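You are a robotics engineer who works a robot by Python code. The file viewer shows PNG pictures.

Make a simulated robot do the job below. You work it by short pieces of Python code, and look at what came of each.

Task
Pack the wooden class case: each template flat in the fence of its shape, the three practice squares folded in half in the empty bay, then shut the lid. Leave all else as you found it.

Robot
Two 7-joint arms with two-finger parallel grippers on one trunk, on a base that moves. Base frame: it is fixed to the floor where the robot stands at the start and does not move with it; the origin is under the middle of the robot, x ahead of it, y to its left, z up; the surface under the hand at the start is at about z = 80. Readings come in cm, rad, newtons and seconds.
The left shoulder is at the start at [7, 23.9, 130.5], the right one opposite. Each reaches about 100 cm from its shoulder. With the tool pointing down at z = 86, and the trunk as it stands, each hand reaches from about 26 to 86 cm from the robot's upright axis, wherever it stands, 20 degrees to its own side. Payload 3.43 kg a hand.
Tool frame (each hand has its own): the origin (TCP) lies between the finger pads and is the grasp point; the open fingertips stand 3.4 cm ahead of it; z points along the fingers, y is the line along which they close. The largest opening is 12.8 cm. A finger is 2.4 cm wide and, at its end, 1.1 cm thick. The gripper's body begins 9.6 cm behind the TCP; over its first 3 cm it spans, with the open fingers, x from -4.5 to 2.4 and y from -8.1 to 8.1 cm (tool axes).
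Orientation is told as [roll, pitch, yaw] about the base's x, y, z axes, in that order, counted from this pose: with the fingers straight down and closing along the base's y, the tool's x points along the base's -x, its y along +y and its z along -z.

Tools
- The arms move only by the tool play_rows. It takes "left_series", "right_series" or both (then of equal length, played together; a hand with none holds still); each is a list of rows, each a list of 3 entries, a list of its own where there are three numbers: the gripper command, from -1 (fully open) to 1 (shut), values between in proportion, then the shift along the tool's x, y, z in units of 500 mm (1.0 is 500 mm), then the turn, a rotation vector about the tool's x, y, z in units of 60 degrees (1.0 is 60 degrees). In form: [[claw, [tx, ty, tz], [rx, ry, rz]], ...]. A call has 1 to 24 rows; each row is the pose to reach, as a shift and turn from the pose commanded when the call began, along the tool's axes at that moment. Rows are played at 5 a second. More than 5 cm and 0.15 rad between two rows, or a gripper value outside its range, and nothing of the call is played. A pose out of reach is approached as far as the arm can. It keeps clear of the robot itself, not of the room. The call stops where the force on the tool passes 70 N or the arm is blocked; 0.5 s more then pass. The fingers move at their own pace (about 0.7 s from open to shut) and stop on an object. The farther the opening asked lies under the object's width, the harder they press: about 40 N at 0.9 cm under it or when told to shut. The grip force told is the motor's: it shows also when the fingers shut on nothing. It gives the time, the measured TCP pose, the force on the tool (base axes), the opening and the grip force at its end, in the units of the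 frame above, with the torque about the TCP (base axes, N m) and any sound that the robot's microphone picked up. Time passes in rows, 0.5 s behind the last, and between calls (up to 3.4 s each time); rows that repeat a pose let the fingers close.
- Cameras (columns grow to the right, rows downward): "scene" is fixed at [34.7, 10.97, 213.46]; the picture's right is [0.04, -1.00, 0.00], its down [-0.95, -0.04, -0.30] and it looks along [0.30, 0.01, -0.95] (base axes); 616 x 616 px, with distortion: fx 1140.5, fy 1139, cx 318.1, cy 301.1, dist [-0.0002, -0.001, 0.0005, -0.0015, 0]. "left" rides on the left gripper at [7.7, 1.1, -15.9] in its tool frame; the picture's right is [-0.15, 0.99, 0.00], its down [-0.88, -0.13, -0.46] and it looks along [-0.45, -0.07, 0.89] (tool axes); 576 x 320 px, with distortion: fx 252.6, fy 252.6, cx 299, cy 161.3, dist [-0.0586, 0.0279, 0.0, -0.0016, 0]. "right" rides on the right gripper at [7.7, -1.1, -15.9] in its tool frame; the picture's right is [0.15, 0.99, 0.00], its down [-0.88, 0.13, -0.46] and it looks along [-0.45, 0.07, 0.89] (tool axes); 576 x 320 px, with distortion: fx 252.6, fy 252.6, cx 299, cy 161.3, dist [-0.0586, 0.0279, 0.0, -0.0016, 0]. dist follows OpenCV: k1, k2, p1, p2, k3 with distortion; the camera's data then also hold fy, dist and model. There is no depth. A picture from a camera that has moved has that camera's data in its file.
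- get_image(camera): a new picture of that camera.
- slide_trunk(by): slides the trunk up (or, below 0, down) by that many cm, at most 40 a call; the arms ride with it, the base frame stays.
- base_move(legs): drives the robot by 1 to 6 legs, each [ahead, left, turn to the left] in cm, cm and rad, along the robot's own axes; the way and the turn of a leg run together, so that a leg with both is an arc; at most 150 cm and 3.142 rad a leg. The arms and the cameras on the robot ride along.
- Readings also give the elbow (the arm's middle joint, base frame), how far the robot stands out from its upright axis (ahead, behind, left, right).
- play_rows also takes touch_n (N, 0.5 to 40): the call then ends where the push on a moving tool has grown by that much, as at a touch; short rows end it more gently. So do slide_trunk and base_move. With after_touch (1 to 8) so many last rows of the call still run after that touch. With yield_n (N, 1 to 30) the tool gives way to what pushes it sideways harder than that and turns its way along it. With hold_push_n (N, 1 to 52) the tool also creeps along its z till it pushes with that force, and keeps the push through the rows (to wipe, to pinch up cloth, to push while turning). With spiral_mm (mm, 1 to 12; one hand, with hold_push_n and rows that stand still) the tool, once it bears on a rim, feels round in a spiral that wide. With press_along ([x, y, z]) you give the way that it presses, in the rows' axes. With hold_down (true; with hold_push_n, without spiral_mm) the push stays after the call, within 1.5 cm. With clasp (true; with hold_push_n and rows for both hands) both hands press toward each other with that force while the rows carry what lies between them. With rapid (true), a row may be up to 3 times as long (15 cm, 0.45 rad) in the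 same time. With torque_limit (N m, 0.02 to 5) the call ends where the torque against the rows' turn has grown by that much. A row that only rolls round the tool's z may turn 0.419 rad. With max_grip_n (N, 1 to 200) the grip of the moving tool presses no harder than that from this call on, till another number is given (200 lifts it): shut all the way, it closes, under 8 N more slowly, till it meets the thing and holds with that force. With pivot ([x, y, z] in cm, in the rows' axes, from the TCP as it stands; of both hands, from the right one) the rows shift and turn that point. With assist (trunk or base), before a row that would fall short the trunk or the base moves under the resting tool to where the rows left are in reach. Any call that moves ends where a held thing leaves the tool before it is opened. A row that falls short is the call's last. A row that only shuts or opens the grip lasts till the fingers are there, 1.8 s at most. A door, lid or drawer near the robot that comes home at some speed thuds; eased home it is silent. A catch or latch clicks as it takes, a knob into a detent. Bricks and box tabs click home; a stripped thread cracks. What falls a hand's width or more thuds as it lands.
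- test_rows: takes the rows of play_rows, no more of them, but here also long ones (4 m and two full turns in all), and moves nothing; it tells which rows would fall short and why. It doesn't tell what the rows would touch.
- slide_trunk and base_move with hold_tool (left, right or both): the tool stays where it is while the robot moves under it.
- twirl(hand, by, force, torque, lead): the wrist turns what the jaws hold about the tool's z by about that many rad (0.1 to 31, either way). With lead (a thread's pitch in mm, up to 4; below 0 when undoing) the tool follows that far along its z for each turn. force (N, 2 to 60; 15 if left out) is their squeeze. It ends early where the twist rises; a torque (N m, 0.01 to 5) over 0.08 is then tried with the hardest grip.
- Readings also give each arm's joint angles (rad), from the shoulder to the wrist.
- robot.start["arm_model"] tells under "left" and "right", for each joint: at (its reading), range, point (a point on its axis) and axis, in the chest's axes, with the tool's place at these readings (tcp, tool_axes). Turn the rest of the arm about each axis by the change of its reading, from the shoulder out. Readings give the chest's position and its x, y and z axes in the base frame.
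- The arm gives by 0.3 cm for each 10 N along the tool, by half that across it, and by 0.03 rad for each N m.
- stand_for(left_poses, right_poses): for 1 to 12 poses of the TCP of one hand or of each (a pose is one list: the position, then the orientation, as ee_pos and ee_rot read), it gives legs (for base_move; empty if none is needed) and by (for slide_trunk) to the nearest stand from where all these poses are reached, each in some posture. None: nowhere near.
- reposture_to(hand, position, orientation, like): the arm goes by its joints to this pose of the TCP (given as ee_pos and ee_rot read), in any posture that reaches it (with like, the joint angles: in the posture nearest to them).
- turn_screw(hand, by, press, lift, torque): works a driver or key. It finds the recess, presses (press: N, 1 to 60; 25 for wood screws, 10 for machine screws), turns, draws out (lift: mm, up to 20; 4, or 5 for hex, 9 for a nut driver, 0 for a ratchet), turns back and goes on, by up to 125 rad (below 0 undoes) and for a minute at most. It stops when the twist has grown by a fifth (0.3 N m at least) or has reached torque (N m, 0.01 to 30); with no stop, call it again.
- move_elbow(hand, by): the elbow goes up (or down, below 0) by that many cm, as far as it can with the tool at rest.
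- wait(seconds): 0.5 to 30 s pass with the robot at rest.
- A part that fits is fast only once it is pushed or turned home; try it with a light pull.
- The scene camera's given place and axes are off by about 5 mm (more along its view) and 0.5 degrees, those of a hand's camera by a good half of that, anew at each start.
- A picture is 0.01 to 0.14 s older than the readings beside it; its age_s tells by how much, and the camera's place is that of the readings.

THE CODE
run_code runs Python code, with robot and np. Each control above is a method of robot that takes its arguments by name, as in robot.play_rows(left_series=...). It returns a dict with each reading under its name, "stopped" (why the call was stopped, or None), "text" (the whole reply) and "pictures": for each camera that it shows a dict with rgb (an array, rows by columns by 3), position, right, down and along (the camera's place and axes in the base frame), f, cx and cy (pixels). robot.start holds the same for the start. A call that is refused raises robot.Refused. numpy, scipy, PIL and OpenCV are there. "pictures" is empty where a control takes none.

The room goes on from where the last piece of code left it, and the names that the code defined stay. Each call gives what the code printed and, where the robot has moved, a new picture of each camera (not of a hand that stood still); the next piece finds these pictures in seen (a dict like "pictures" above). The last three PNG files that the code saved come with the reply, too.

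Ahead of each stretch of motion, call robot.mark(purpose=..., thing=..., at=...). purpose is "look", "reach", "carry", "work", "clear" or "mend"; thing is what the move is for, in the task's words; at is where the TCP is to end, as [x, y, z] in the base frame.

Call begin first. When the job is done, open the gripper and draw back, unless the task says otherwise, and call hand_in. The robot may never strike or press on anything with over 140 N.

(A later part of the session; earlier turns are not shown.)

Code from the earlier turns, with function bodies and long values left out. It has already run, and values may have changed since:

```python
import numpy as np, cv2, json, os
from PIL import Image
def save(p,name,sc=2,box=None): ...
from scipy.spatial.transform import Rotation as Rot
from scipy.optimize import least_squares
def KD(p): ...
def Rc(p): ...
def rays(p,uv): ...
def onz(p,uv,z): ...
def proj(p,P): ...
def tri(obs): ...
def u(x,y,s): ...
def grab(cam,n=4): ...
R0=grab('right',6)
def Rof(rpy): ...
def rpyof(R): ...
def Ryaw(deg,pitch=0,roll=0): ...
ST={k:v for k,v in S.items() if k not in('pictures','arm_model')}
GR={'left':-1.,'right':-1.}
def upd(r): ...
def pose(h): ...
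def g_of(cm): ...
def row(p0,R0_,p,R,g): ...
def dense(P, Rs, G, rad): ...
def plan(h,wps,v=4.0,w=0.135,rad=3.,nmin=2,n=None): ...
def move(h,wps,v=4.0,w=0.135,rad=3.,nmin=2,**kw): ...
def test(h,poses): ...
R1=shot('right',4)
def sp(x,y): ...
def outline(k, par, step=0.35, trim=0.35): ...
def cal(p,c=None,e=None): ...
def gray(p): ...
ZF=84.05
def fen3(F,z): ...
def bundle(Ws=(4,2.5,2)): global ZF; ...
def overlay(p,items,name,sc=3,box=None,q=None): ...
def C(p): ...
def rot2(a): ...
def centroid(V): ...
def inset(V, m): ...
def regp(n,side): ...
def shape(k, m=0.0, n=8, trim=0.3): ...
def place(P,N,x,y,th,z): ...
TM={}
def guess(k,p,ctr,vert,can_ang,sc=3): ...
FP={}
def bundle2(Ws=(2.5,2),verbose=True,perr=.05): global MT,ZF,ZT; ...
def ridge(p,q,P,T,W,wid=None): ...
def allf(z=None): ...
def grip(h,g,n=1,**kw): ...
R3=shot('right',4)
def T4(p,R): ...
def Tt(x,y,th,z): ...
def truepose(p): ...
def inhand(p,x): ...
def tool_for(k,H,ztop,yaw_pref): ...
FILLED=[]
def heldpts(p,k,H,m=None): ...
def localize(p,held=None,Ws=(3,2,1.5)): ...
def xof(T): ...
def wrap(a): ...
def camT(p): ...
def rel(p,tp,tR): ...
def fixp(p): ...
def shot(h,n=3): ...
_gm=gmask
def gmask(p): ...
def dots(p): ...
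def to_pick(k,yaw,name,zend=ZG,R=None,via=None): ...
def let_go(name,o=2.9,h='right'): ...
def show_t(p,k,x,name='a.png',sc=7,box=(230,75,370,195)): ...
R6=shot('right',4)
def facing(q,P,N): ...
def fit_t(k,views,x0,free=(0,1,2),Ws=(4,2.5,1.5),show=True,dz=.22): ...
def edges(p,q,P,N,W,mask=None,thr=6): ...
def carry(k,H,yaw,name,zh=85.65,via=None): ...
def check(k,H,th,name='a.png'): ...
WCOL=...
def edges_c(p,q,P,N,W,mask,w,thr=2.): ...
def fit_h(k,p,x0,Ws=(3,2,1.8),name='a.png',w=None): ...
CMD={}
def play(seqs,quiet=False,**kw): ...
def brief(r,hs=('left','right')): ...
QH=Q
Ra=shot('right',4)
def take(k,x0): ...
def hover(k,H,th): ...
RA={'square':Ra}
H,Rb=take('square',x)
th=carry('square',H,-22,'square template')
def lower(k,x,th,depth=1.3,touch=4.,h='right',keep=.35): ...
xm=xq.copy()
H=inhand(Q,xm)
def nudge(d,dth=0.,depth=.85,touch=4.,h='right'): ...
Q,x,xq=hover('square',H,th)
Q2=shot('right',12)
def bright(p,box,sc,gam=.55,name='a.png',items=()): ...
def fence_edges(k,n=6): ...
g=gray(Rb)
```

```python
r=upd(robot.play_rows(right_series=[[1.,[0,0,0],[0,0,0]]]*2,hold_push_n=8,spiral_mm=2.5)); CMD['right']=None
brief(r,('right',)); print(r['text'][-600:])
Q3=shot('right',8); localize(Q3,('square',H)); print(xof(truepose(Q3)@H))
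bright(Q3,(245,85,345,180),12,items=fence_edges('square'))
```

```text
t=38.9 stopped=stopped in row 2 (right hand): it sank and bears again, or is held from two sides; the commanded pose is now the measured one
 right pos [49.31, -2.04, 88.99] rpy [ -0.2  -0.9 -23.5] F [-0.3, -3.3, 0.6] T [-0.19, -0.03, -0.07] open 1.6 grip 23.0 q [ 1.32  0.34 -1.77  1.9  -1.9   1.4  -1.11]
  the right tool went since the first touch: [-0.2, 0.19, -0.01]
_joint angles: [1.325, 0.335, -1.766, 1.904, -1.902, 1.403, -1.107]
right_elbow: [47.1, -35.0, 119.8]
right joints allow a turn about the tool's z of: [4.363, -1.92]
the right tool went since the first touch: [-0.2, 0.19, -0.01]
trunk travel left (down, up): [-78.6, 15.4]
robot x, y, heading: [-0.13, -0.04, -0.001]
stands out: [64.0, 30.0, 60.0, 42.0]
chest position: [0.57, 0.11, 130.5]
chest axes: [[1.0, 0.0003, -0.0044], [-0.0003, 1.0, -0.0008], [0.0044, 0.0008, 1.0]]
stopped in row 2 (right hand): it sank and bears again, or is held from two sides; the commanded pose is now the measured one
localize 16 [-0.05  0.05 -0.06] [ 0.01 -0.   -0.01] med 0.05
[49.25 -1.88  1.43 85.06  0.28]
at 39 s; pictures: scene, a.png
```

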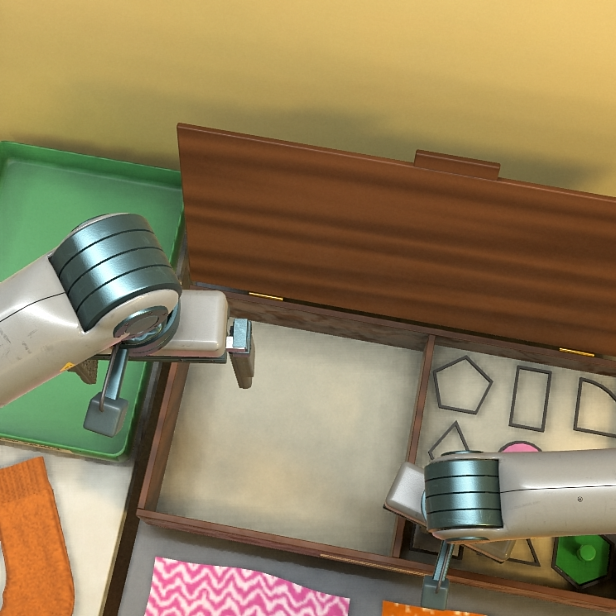

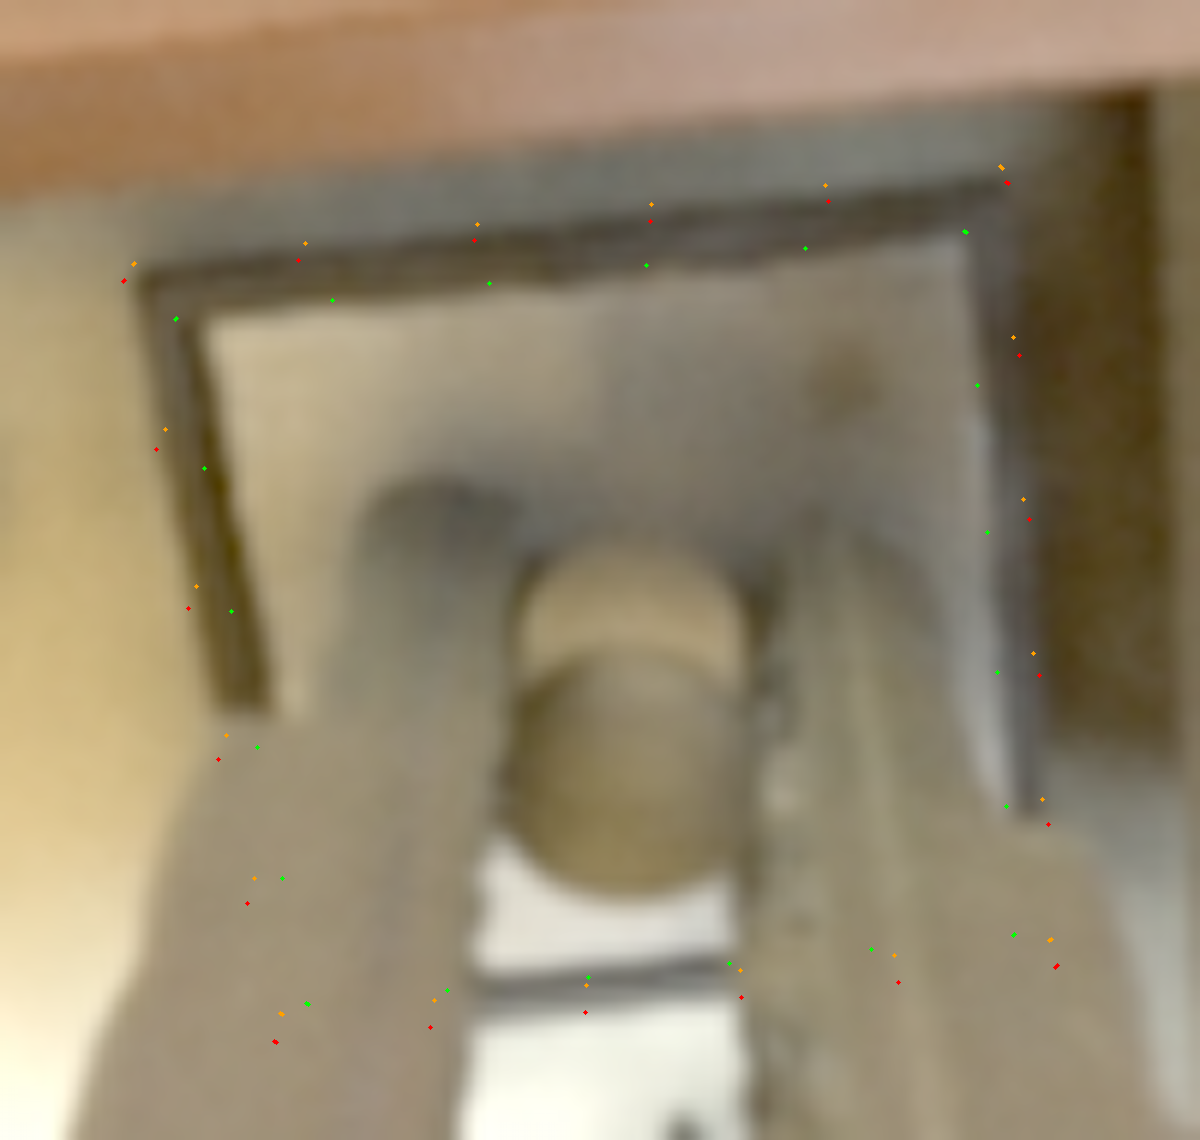

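```python
TM['pent']=fit_t('pent',[R0,R6,QH,Ra],TM['pent']); TM['rhomb']=fit_t('rhomb',[R1,R3,QH,Ra],TM['rhomb'])
xp=fit_h('pent',Ra,TM['pent'],name=None); TM['pent'][:3]=(TM['pent'][:3]+xp[:3])/2
print(test('right',[((TM['pent'][0],TM['pent'][1],95),Ryaw(6)),((TM['pent'][0],TM['pent'][1],84.1),Ryaw(6))]))
let_go('square template'); FILLED.append('square')
r=to_pick('pent',6,'pentagon template')
Ra=shot('right',4); RA['pent']=Ra; localize(Ra); x=fit_h('pent',Ra,TM['pent']); print(x[:2]-truepose(Ra)[:2,3])
S2=shot('scene',4); save(S2,'c.png',5,(395,340,616,616))
```

```text
pent xy [ 49.67 -45.39] th 93.0 z 80.16 m 0.281 [40, 10, 29, 35] med 0.27
rhomb xy [ 42.01 -35.93] th -153.9 z 80.16 m 0.281 [24, 13, 28, 17] med 0.42
pent xy [ 49.67 -45.4 ] th 93.2 dz 0.11 m 0.30 100 far 60 med 0.05
every row is in reach
t=39.7 stopped=None
 right pos [49.33, -2.0, 89.02] rpy [  0.2  -0.6 -23.6] F [0.0, -0.3, 0.0] T [0.06, 0.01, -0.01] open 2.91 grip 0.0 q [ 1.32  0.34 -1.76  1.91 -1.9   1.4  -1.11]
  track err [ 0.2  -0.13  0.  ] [ 0.13 -0.16  0.3 ]
t=43.9 stopped=None
 right pos [49.87, -45.52, 84.1] rpy [ 0.1 -0.2  6.3] F [-0.4, -0.2, 2.7] T [-0.04, 0.07, 0.02] open 3.8 grip 0.1 q [ 1.31  1.18 -1.88  1.82 -1.83  1.07 -2.53]
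localize 0 [0. 0. 0.] [0. 0. 0.] 
pent xy [ 49.66 -45.33] th 93.2 dz 0.33 m 0.29 66 far 30 med 0.08
[-0.24  0.21]
at 44 s; pictures: scene, right, a.png, c.png
```

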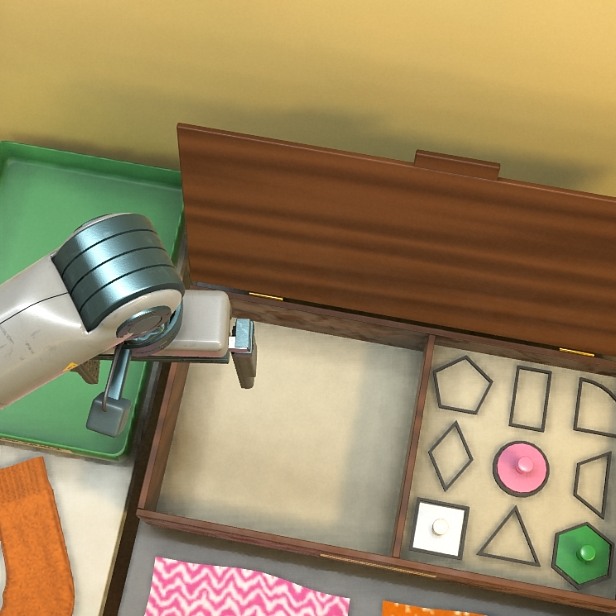

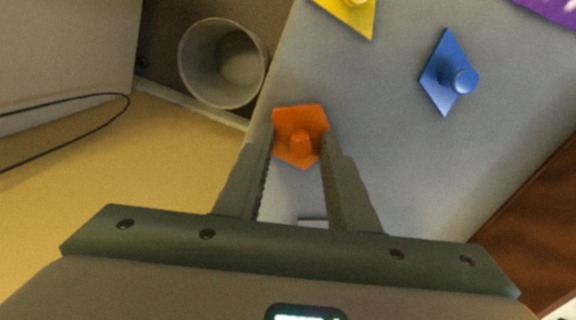

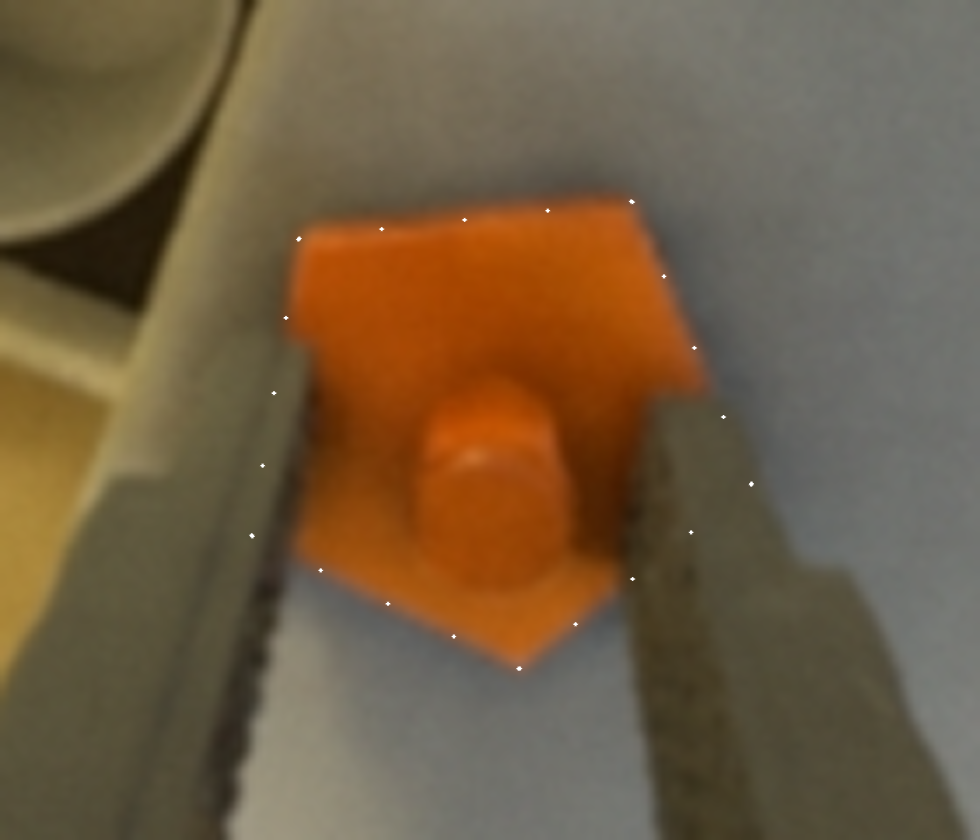

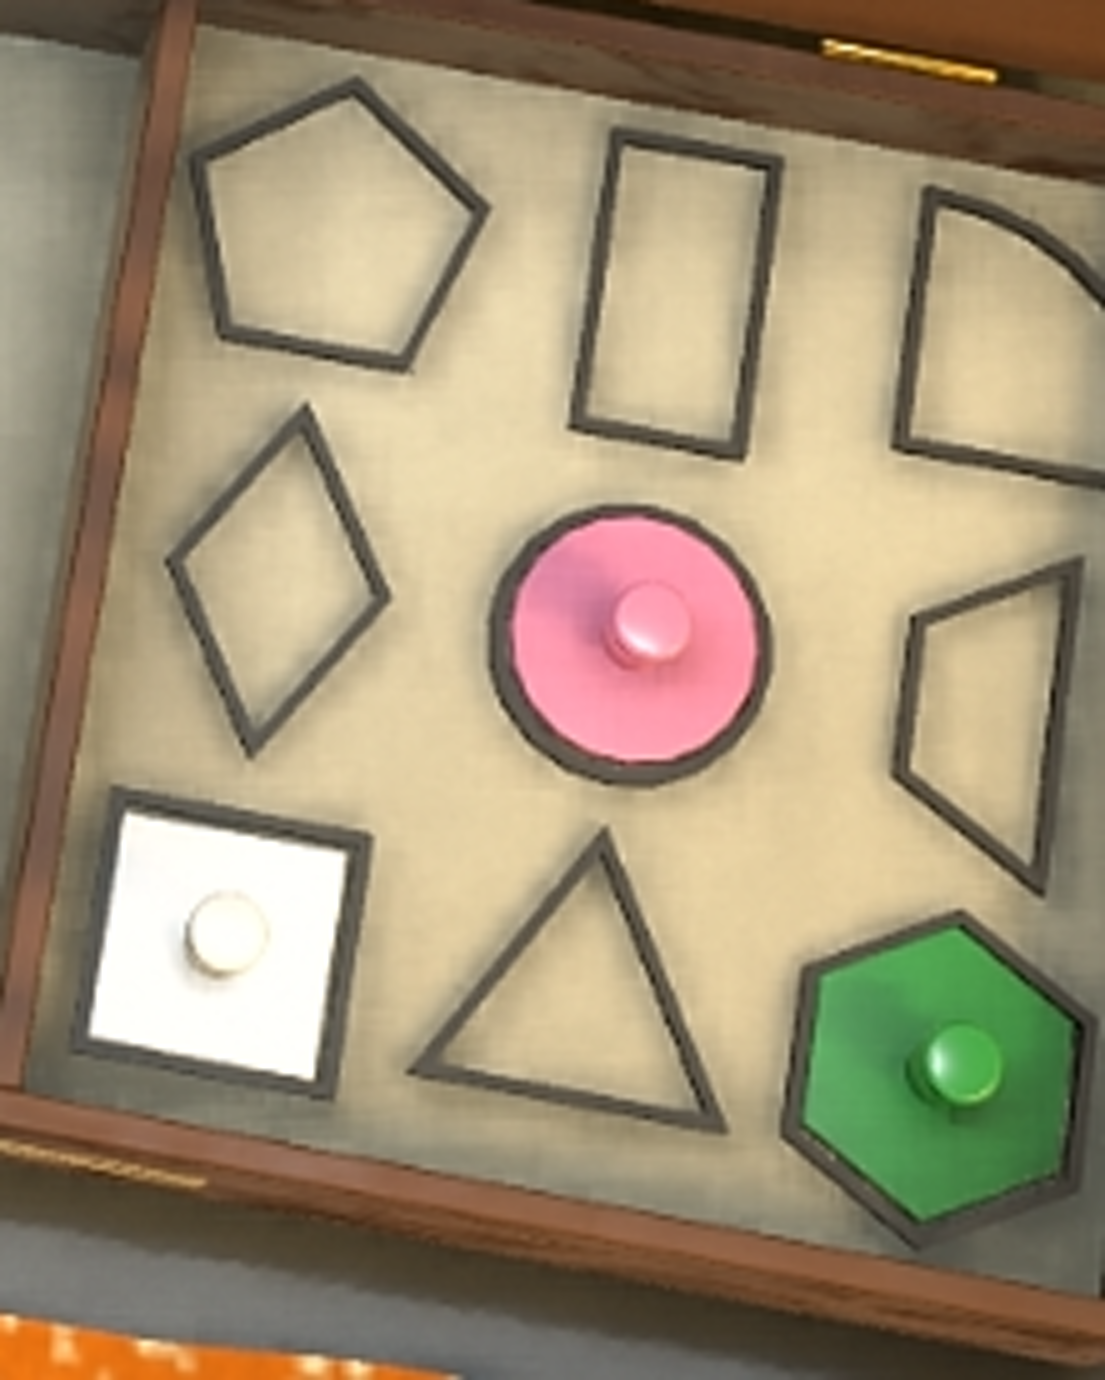

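```python
def take(k,x0,p,w=None):
    d=x0[:2]-truepose(p)[:2,3]-(truepose(p)[:3,:3]@[0,0,2.6])[:2]; p0,R_=CMD.get('right') or pose('right')
    if np.linalg.norm(d)>.12:
        p1=p0+[d[0],d[1],0]; play({'right':[(p1,R_,GR['right']),(p1,R_,1.),(p1,R_,1.)]},max_grip_n=30)
    else: grip('right',1.,n=2,max_grip_n=30)
    p=shot('right',6); localize(p); x=fit_h(k,p,x0,name='b.png',w=w); H=inhand(p,x); print('in hand',H[:3,3])
    assert 1.3<ST['right_opening']<1.9
    return H,p
H,Rb=take('pent',x,Ra)
th=carry('pent',H,-24,'pentagon template',zh=85.8)
Q,x,xq=hover('pent',H,th)
bright(Q,(245,85,345,180),9,name='c.png',gam=.8,items=fence_edges('pent'))
```

```text
track err [ 0.27 -0.05  0.  ] [ 0.13 -0.1   0.3 ]
t=45.5 stopped=None
 right pos [49.69, -45.24, 84.1] rpy [ 0.1 -0.1  6.3] F [-0.5, 0.4, 1.5] T [-0.13, -0.01, -0.01] open 1.6 grip 24.2 q [ 1.31  1.18 -1.88  1.83 -1.83  1.07 -2.52]
localize 0 [0. 0. 0.] [0. 0. 0.] 
pent xy [ 49.62 -45.21] th 93.2 dz 0.35 m 0.29 60 far 20 med 0.09
in hand [0.09 0.04 3.95]
to [65.96 -4.71 89.75] yaw -23.6
  track err [-0.01  0.01  0.09] [-0.09 -0.23  0.12]
t=50.4 stopped=None
 right pos [65.95, -4.7, 89.84] rpy [  0.1  -0.3 -23.5] F [0.2, 0.4, 0.0] T [-0.07, 0.04, 0.0] open 1.58 grip 23.8 q [ 1.39  0.28 -1.74  1.37 -1.71  1.32 -1.61]
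localize 70 [-0.03  0.08 -0.03] [-0.01 -0.01  0.02] med 0.08
by grip: off [-0.01  0.08] 0.1 deg z 85.88 tilt [-0.29  0.08]
pent xy [65.8  -4.59] th 67.0 dz 0.35 m 0.30 65 far 25 med 0.15
by picture [-0.1   0.04] 3.62028666805199
at 50 s; pictures: scene, right, b.png, a.png, c.png
```

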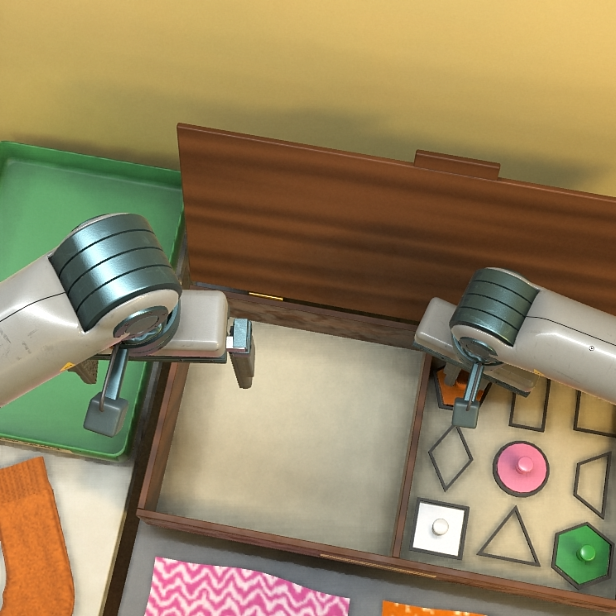

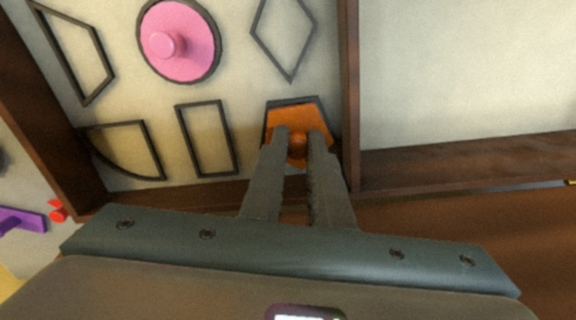

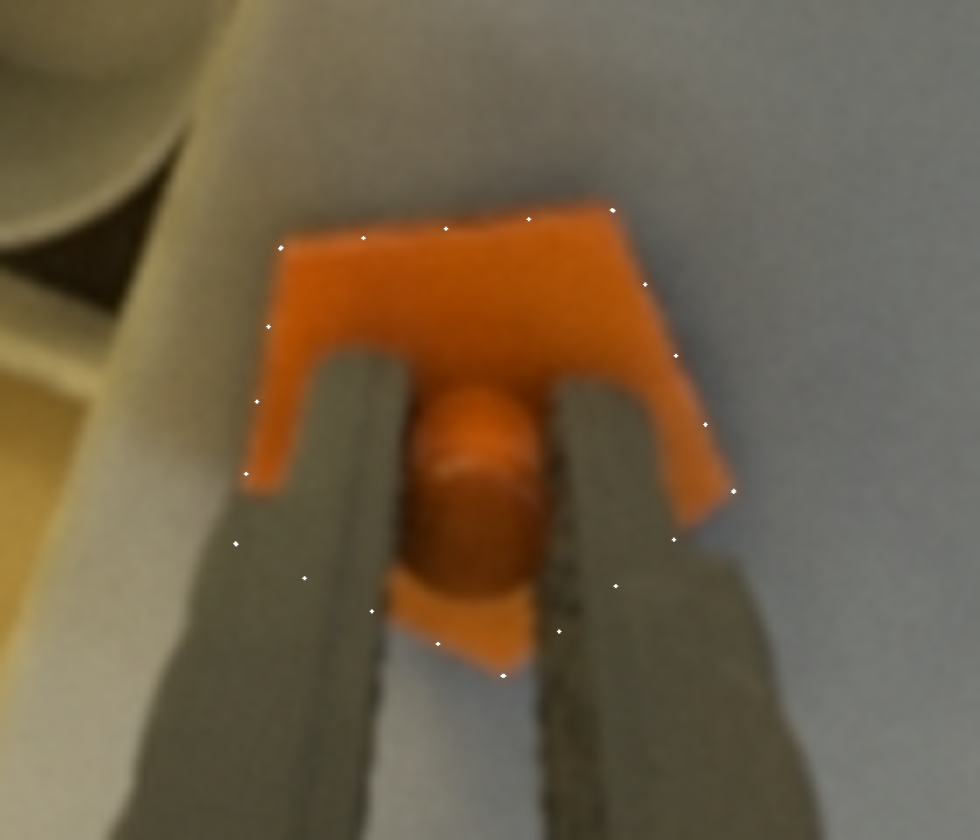

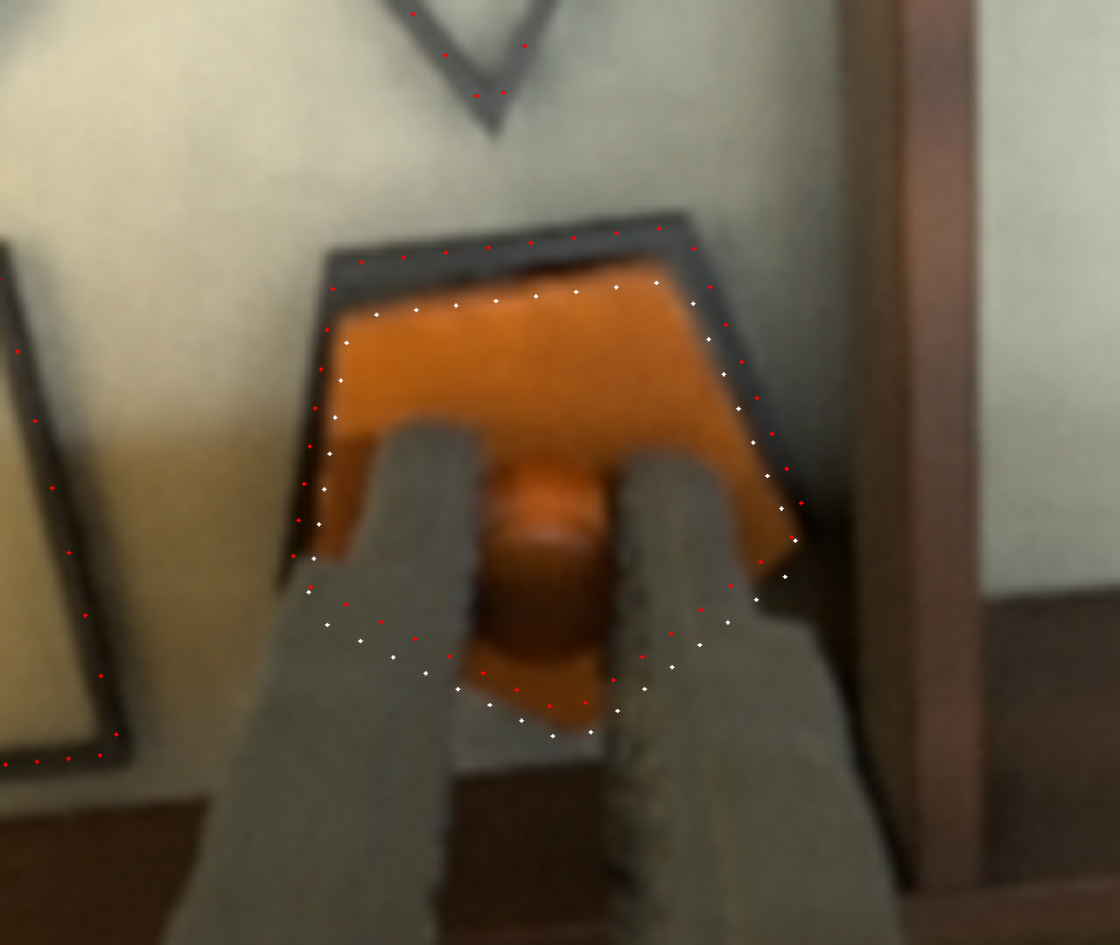

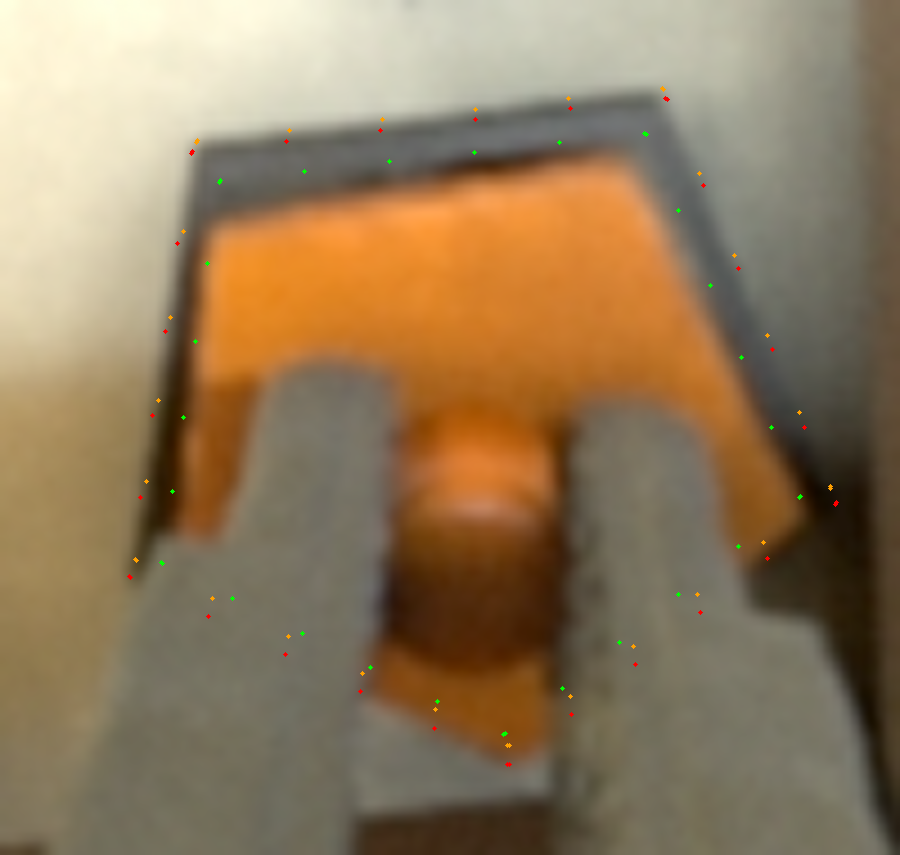

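```python
def fit_held(k,p,H,w=None,Ws=(3.5,2.5,1.8),name=None,mg0=.29):
    x0=xof(truepose(p)@H); x=x0.copy(); q=C(p); m=_gm(p); dz=.2; mg=mg0; w=WCOL[k] if w is None else w
    sh=lambda mg: shape(k,mg,n=20,trim=.3)
    for W in Ws:
        P,N=place(*sh(mg),*x[:4]); fc=facing(q,P,N)[:,None]*np.array([0,0,1.])
        o=edges_c(p,q,P-dz*fc,N,W,m,w) if w is not None else edges(p,q,P-dz*fc,N,W,m,thr=3); ii=o[:,0].astype(int)
        def res(y):
            P,N=place(*sh(y[5]),*y[:4])
            return np.r_[((proj(q,(P-y[4]*fc)[ii])-o[:,1:3])*o[:,3:5]).sum(1),(y[4]-.2)/.2,(y[5]-mg0)/.02,(y[:2]-x0[:2])/.05,(y[3]-x0[3]+.1)/.3,.1*(y[2]-x0[2])]
        s=least_squares(res,[*x[:4],dz,mg],loss='soft_l1',f_scale=.3); x[:4]=s.x[:4]; dz,mg=s.x[4:]
    print('held',k,'off',x[:2]-FP[k][:2],'vs grip',x[:2]-x0[:2],'turn %.1f slid %.2f z %.2f dz %.2f m %.2f'%(np.degrees(x[2]-x0[2]),x[3]-x0[3],x[3],dz,mg),len(o),'med %.2f'%np.median(np.abs(s.fun)))
    return x
xh=fit_held('pent',Q,H); H=inhand(Q,xh)
r=lower('pent',xh,th,depth=xh[3]-84.76+.55)
Q,x=check('pent',H,th); xh=fit_held('pent',Q,H); print(np.degrees(wrap(xh[2]-th)))
bright(Q,(245,85,345,180),9,name='a.png',gam=.8,items=fence_edges('pent'))
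```

```text
held pent off [-0.02  0.02] vs grip [-0.02 -0.06] turn 3.6 slid -0.16 z 85.72 dz 0.46 m 0.29 65 med 0.11
  track err [ 0.07 -0.03  0.  ] [-0.03 -0.44  0.28]
t=52.8 stopped=stopped in row 9 (right hand): the force on the tool changed by as much as was asked; the commanded pose now lies on the row's line, as far along as the tool got
 right pos [66.04, -4.76, 88.92] rpy [  0.3  -0.7 -27. ] F [0.0, 0.7, 1.2] T [-0.06, 0.04, 0.02] open 1.58 grip 23.3 q [ 1.37  0.28 -1.74  1.36 -1.73  1.31 -1.55]
localize 65 [-0.04  0.08 -0.03] [-0.01 -0.01  0.  ] med 0.06
by grip: off [ 0.09 -0.04] 0.3 deg z 84.78 tilt [-0.37 -0.  ]
held pent off [ 0.09 -0.03] vs grip [-0.  0.] turn -0.4 slid 0.07 z 84.85 dz 0.18 m 0.28 64 med 0.08
-0.13299906730416847
at 53 s; pictures: scene, right, a.png
```

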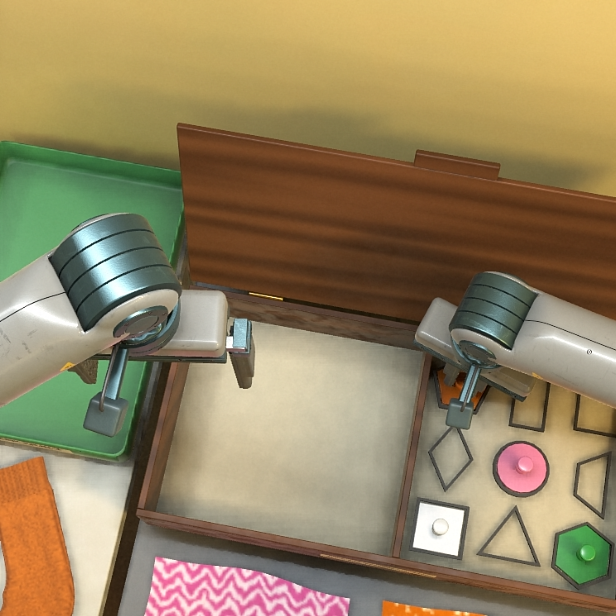

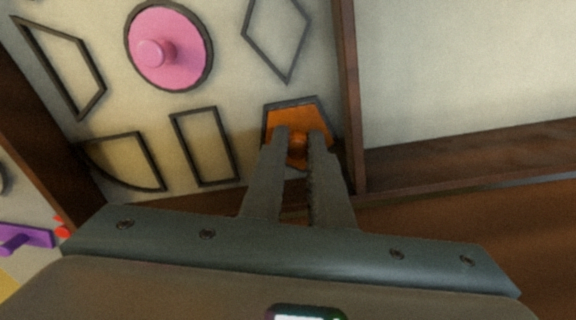

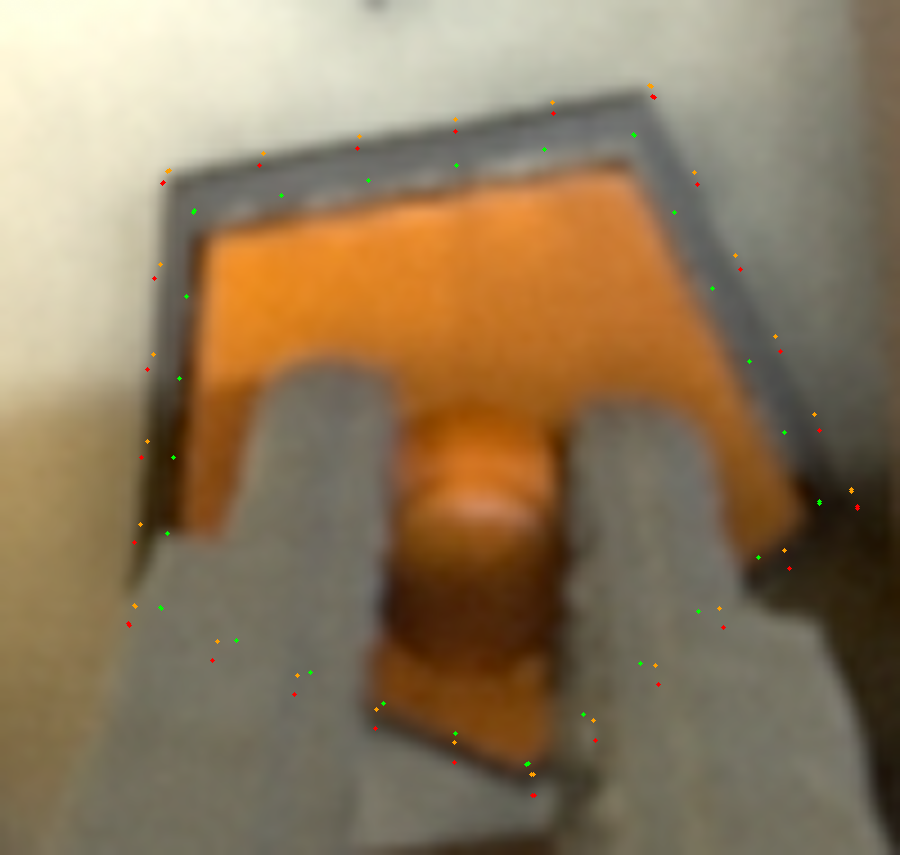

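```python
QP=Q
xr=fit_h('rhomb',RA['pent'],TM['rhomb'],name=None); TM['rhomb'][:3]=xr[:3]
let_go('pentagon template'); FILLED.append('pent')
r=to_pick('rhomb',6,'rhombus template')
Ra=shot('right',4); RA['rhomb']=Ra; localize(Ra); x=fit_h('rhomb',Ra,TM['rhomb']); print(x[:2]-truepose(Ra)[:2,3])
S2=shot('scene',4); save(S2,'c.png',5,(395,340,616,616))
```

```text
rhomb xy [ 41.99 -35.8 ] th -153.6 dz 0.15 m 0.30 71 far 31 med 0.06
t=53.3 stopped=None
 right pos [66.07, -4.79, 88.9] rpy [  0.2  -0.6 -27. ] F [0.3, 0.7, 0.5] T [-0.11, 0.06, 0.0] open 2.89 grip 0.0 q [ 1.37  0.28 -1.74  1.36 -1.73  1.31 -1.55]
  track err [ 0.19 -0.31 -0.01] [ 0.16 -0.39  0.19]
t=56.8 stopped=None
 right pos [42.18, -36.11, 84.09] rpy [ 0.1 -0.4  6.2] F [0.2, -0.5, 4.1] T [0.02, 0.1, 0.02] open 3.76 grip 0.0 q [ 1.29  1.15 -1.94  2.14 -2.05  1.12 -2.12]
localize 0 [0. 0. 0.] [0. 0. 0.] 
rhomb xy [ 42.02 -35.81] th -153.8 dz 0.18 m 0.27 67 far 27 med 0.11
[-0.18  0.3 ]
at 57 s; pictures: scene, right, a.png, c.png
```

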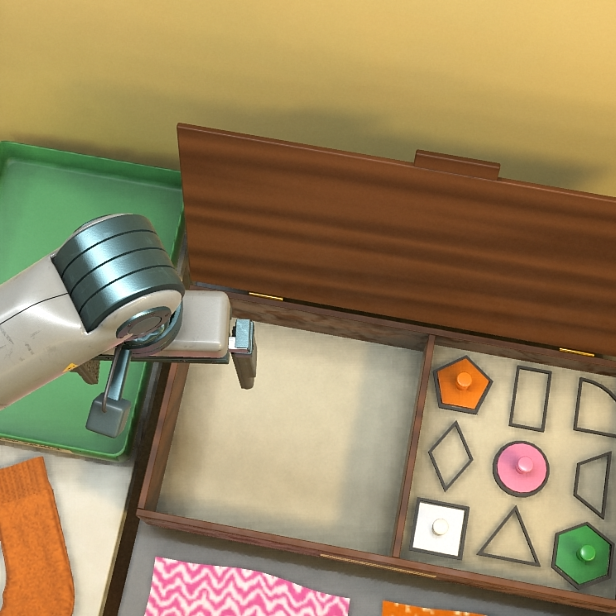

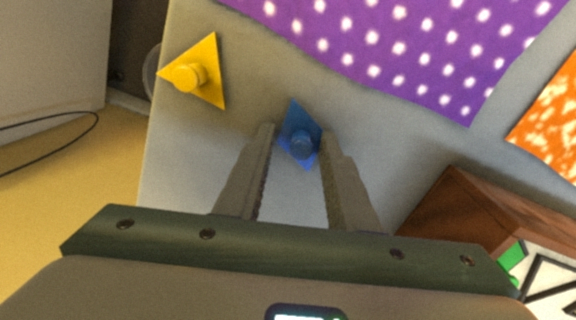

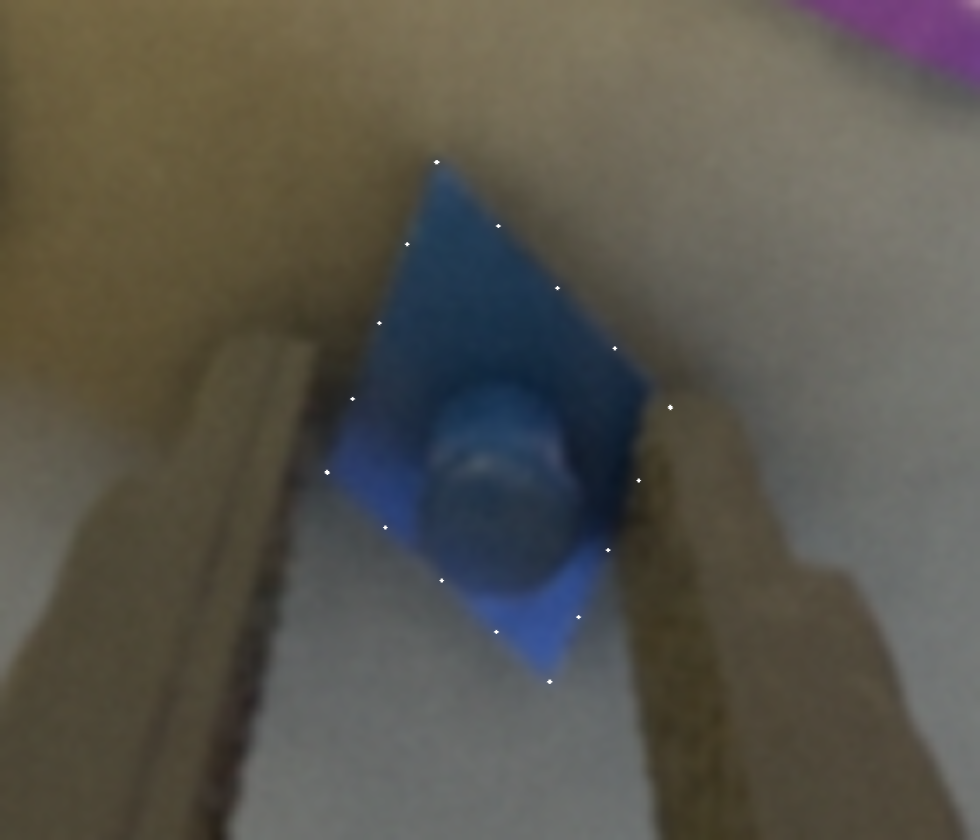

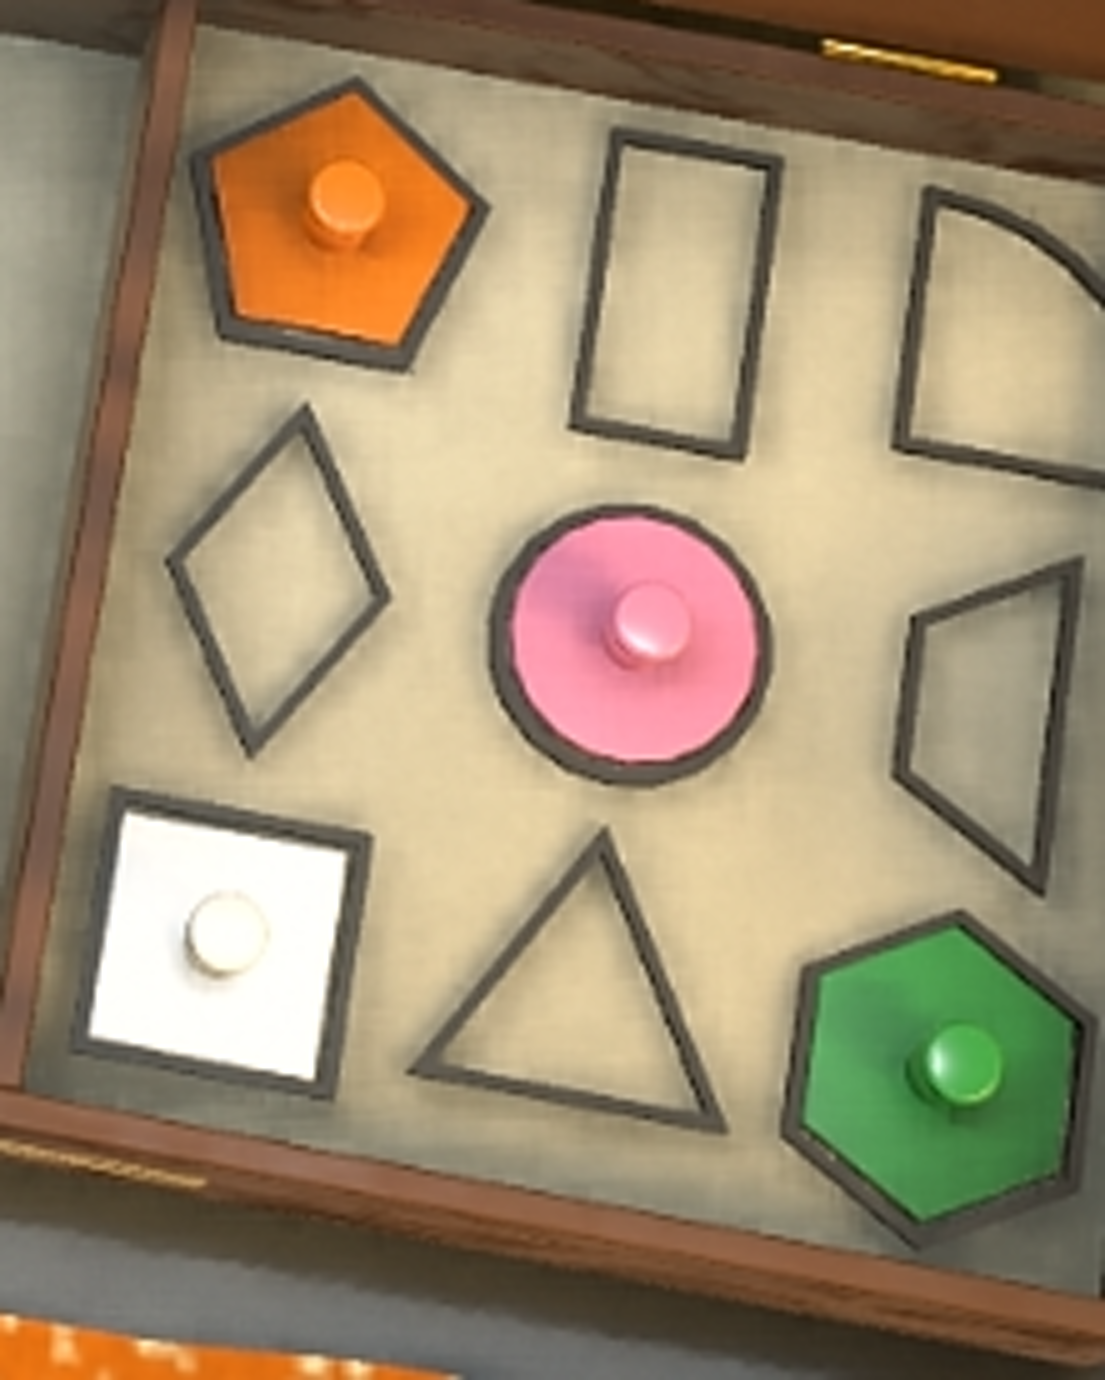

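```python
def take(k,x0,p,w=None,F=45):
    d=x0[:2]-truepose(p)[:2,3]-(truepose(p)[:3,:3]@[0,0,2.6])[:2]; CMD['right']=None; p0,R_=pose('right')
    if np.linalg.norm(d)>.12:
        p1=p0+[d[0],d[1],0]; play({'right':[(p1,R_,GR['right']),(p1,R_,1.),(p1,R_,1.)]},max_grip_n=F)
    else: grip('right',1.,n=2,max_grip_n=F)
    p=shot('right',6); localize(p); x=fit_h(k,p,x0,name='b.png',w=w); H=inhand(p,x); print('in hand',H[:3,3])
    assert 1.3<ST['right_opening']<1.9
    return H,p
H,Rb=take('rhomb',x,Ra)
th=carry('rhomb',H,-29,'rhombus template',zh=85.8)
Q,x=check('rhomb',H,th); xh=fit_held('rhomb',Q,H); print(np.degrees(wrap(xh[2]-th)))
```

```text
track err [0.04 0.01 0.02] [-0.11 -0.01  0.11]
t=57.6 stopped=None
 right pos [42.02, -35.8, 84.11] rpy [ 0.  -0.4  6.3] F [1.0, -2.0, 5.6] T [-0.1, 0.19, 0.07] open 1.56 grip 39.7 q [ 1.29  1.14 -1.94  2.15 -2.06  1.13 -2.1 ]
localize 0 [0. 0. 0.] [0. 0. 0.] 
rhomb xy [ 41.93 -35.74] th -154.0 dz 0.17 m 0.25 39 far 7 med 0.10
in hand [0.14 0.08 3.95]
to [57.72 -3.5  89.76] yaw -28.4
  track err [-0.03  0.2  -0.23] [-0.28  0.01  0.1 ]
t=61.2 stopped=None
 right pos [57.69, -3.3, 89.53] rpy [ -0.3  -0.5 -28.3] F [0.1, -0.1, 0.3] T [0.02, 0.02, 0.01] open 1.56 grip 40.2 q [ 1.37  0.33 -1.75  1.66 -1.8   1.35 -1.27]
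localize 34 [-0.05  0.06 -0.04] [ 0.01 -0.    0.01] med 0.05
by grip: off [-0.07  0.24] 0.1 deg z 85.54 tilt [0.04 0.28]
held rhomb off [-0.08  0.22] vs grip [-0.01 -0.02] turn 0.3 slid 0.07 z 85.61 dz 0.25 m 0.26 40 med 0.16
0.41464843126403694
at 61 s; pictures: scene, right, b.png, a.png
```

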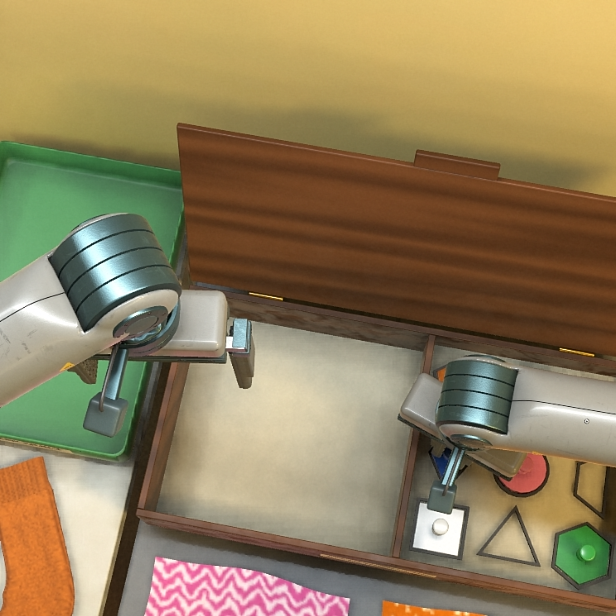

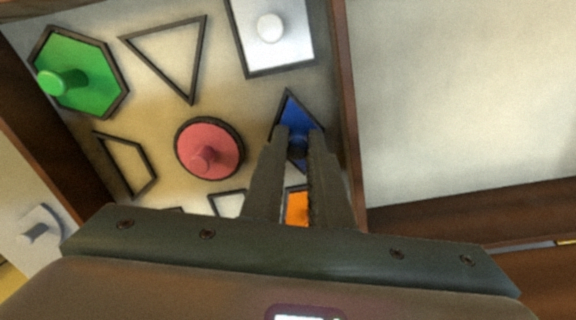

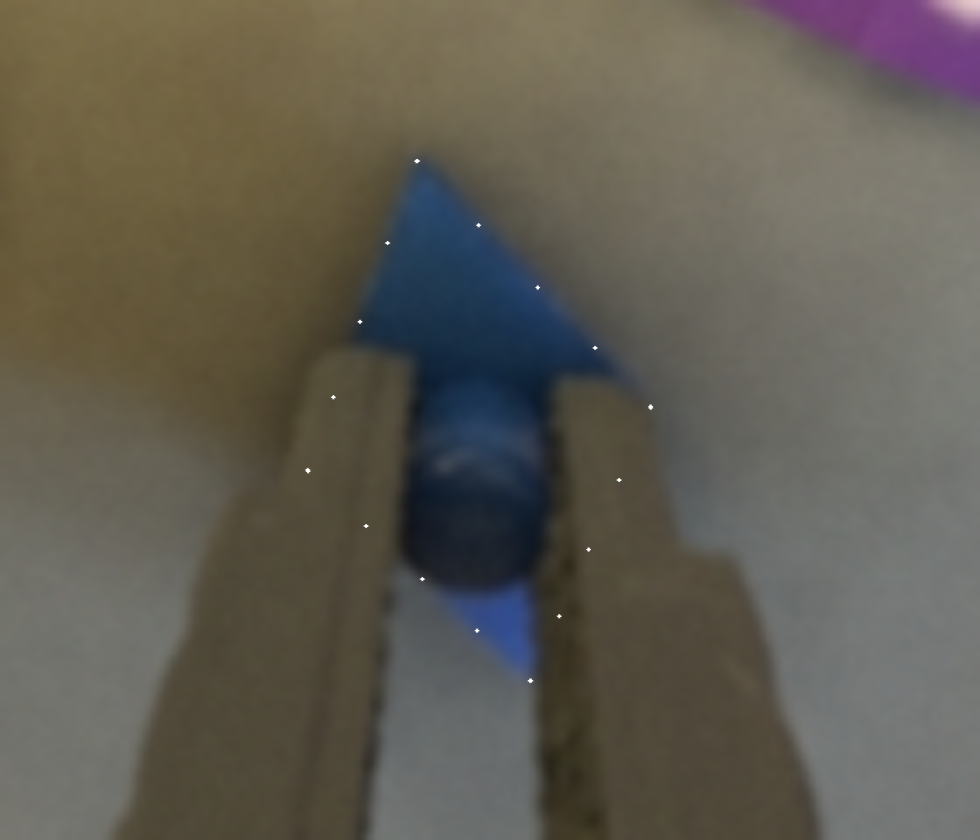

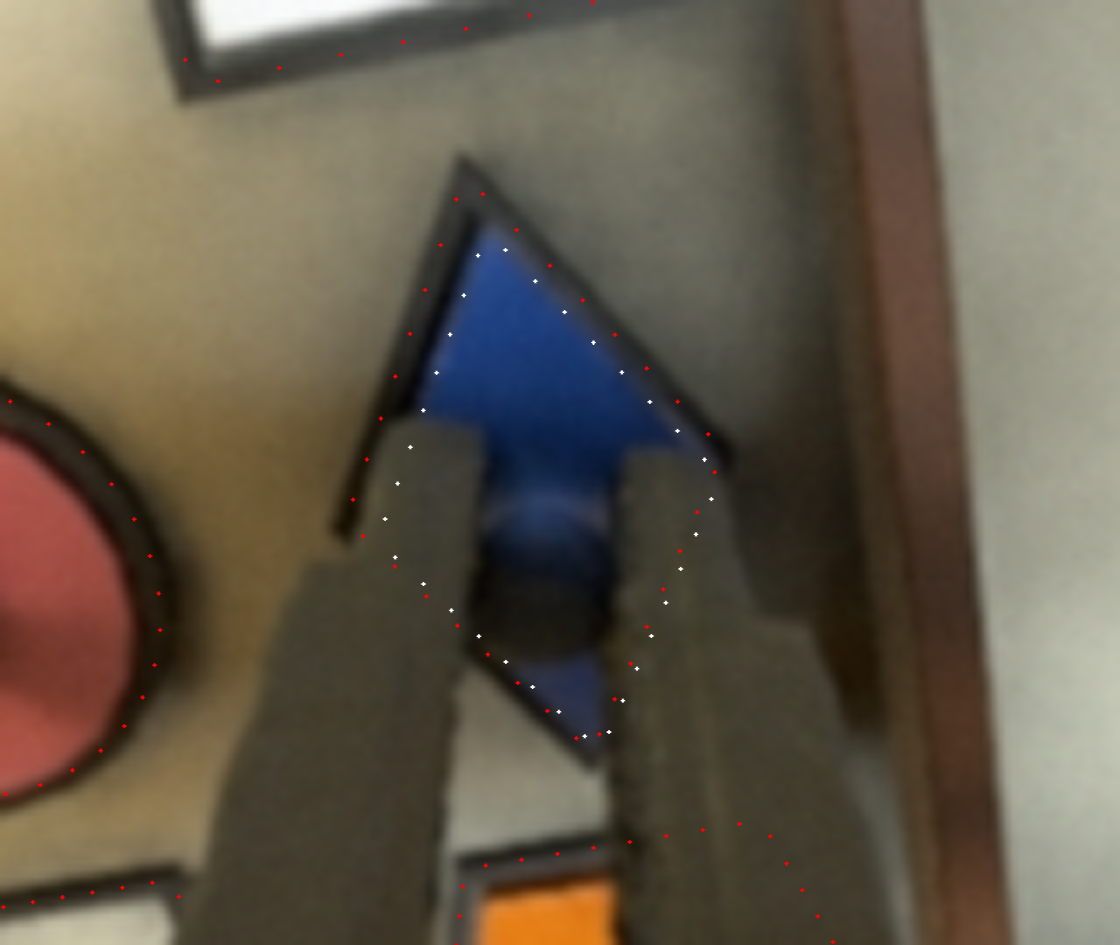

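```python
CMD['right']=None
xh[3]=x[3]; H=inhand(Q,xh)
r=lower('rhomb',xh,th,depth=xh[3]-84.76+.55)
Q,x=check('rhomb',H,th); xh=fit_held('rhomb',Q,H); print(np.degrees(wrap(xh[2]-th)))
bright(Q,(245,80,345,180),9,name='a.png',gam=.8,items=fence_edges('rhomb'))
```

```text
track err [0.09 0.01 0.  ] [-0.05  0.16 -0.1 ]
t=63.3 stopped=stopped in row 8 (right hand): the force on the tool changed by as much as was asked; the commanded pose now lies on the row's line, as far along as the tool got
 right pos [57.86, -3.51, 88.74] rpy [ -0.4  -0.4 -28.8] F [0.2, 0.6, 1.0] T [-0.04, 0.06, 0.01] open 1.56 grip 40.0 q [ 1.35  0.33 -1.75  1.65 -1.81  1.35 -1.27]
localize 33 [-0.04  0.05 -0.05] [ 0.01 -0.01  0.  ] med 0.09
by grip: off [0.09 0.02] -0.1 deg z 84.74 tilt [0.09 0.  ]
held rhomb off [0.08 0.  ] vs grip [-0.01 -0.01] turn -0.5 slid 0.08 z 84.81 dz 0.24 m 0.28 41 med 0.15
-0.5442040768866263
at 63 s; pictures: scene, right, a.png
```

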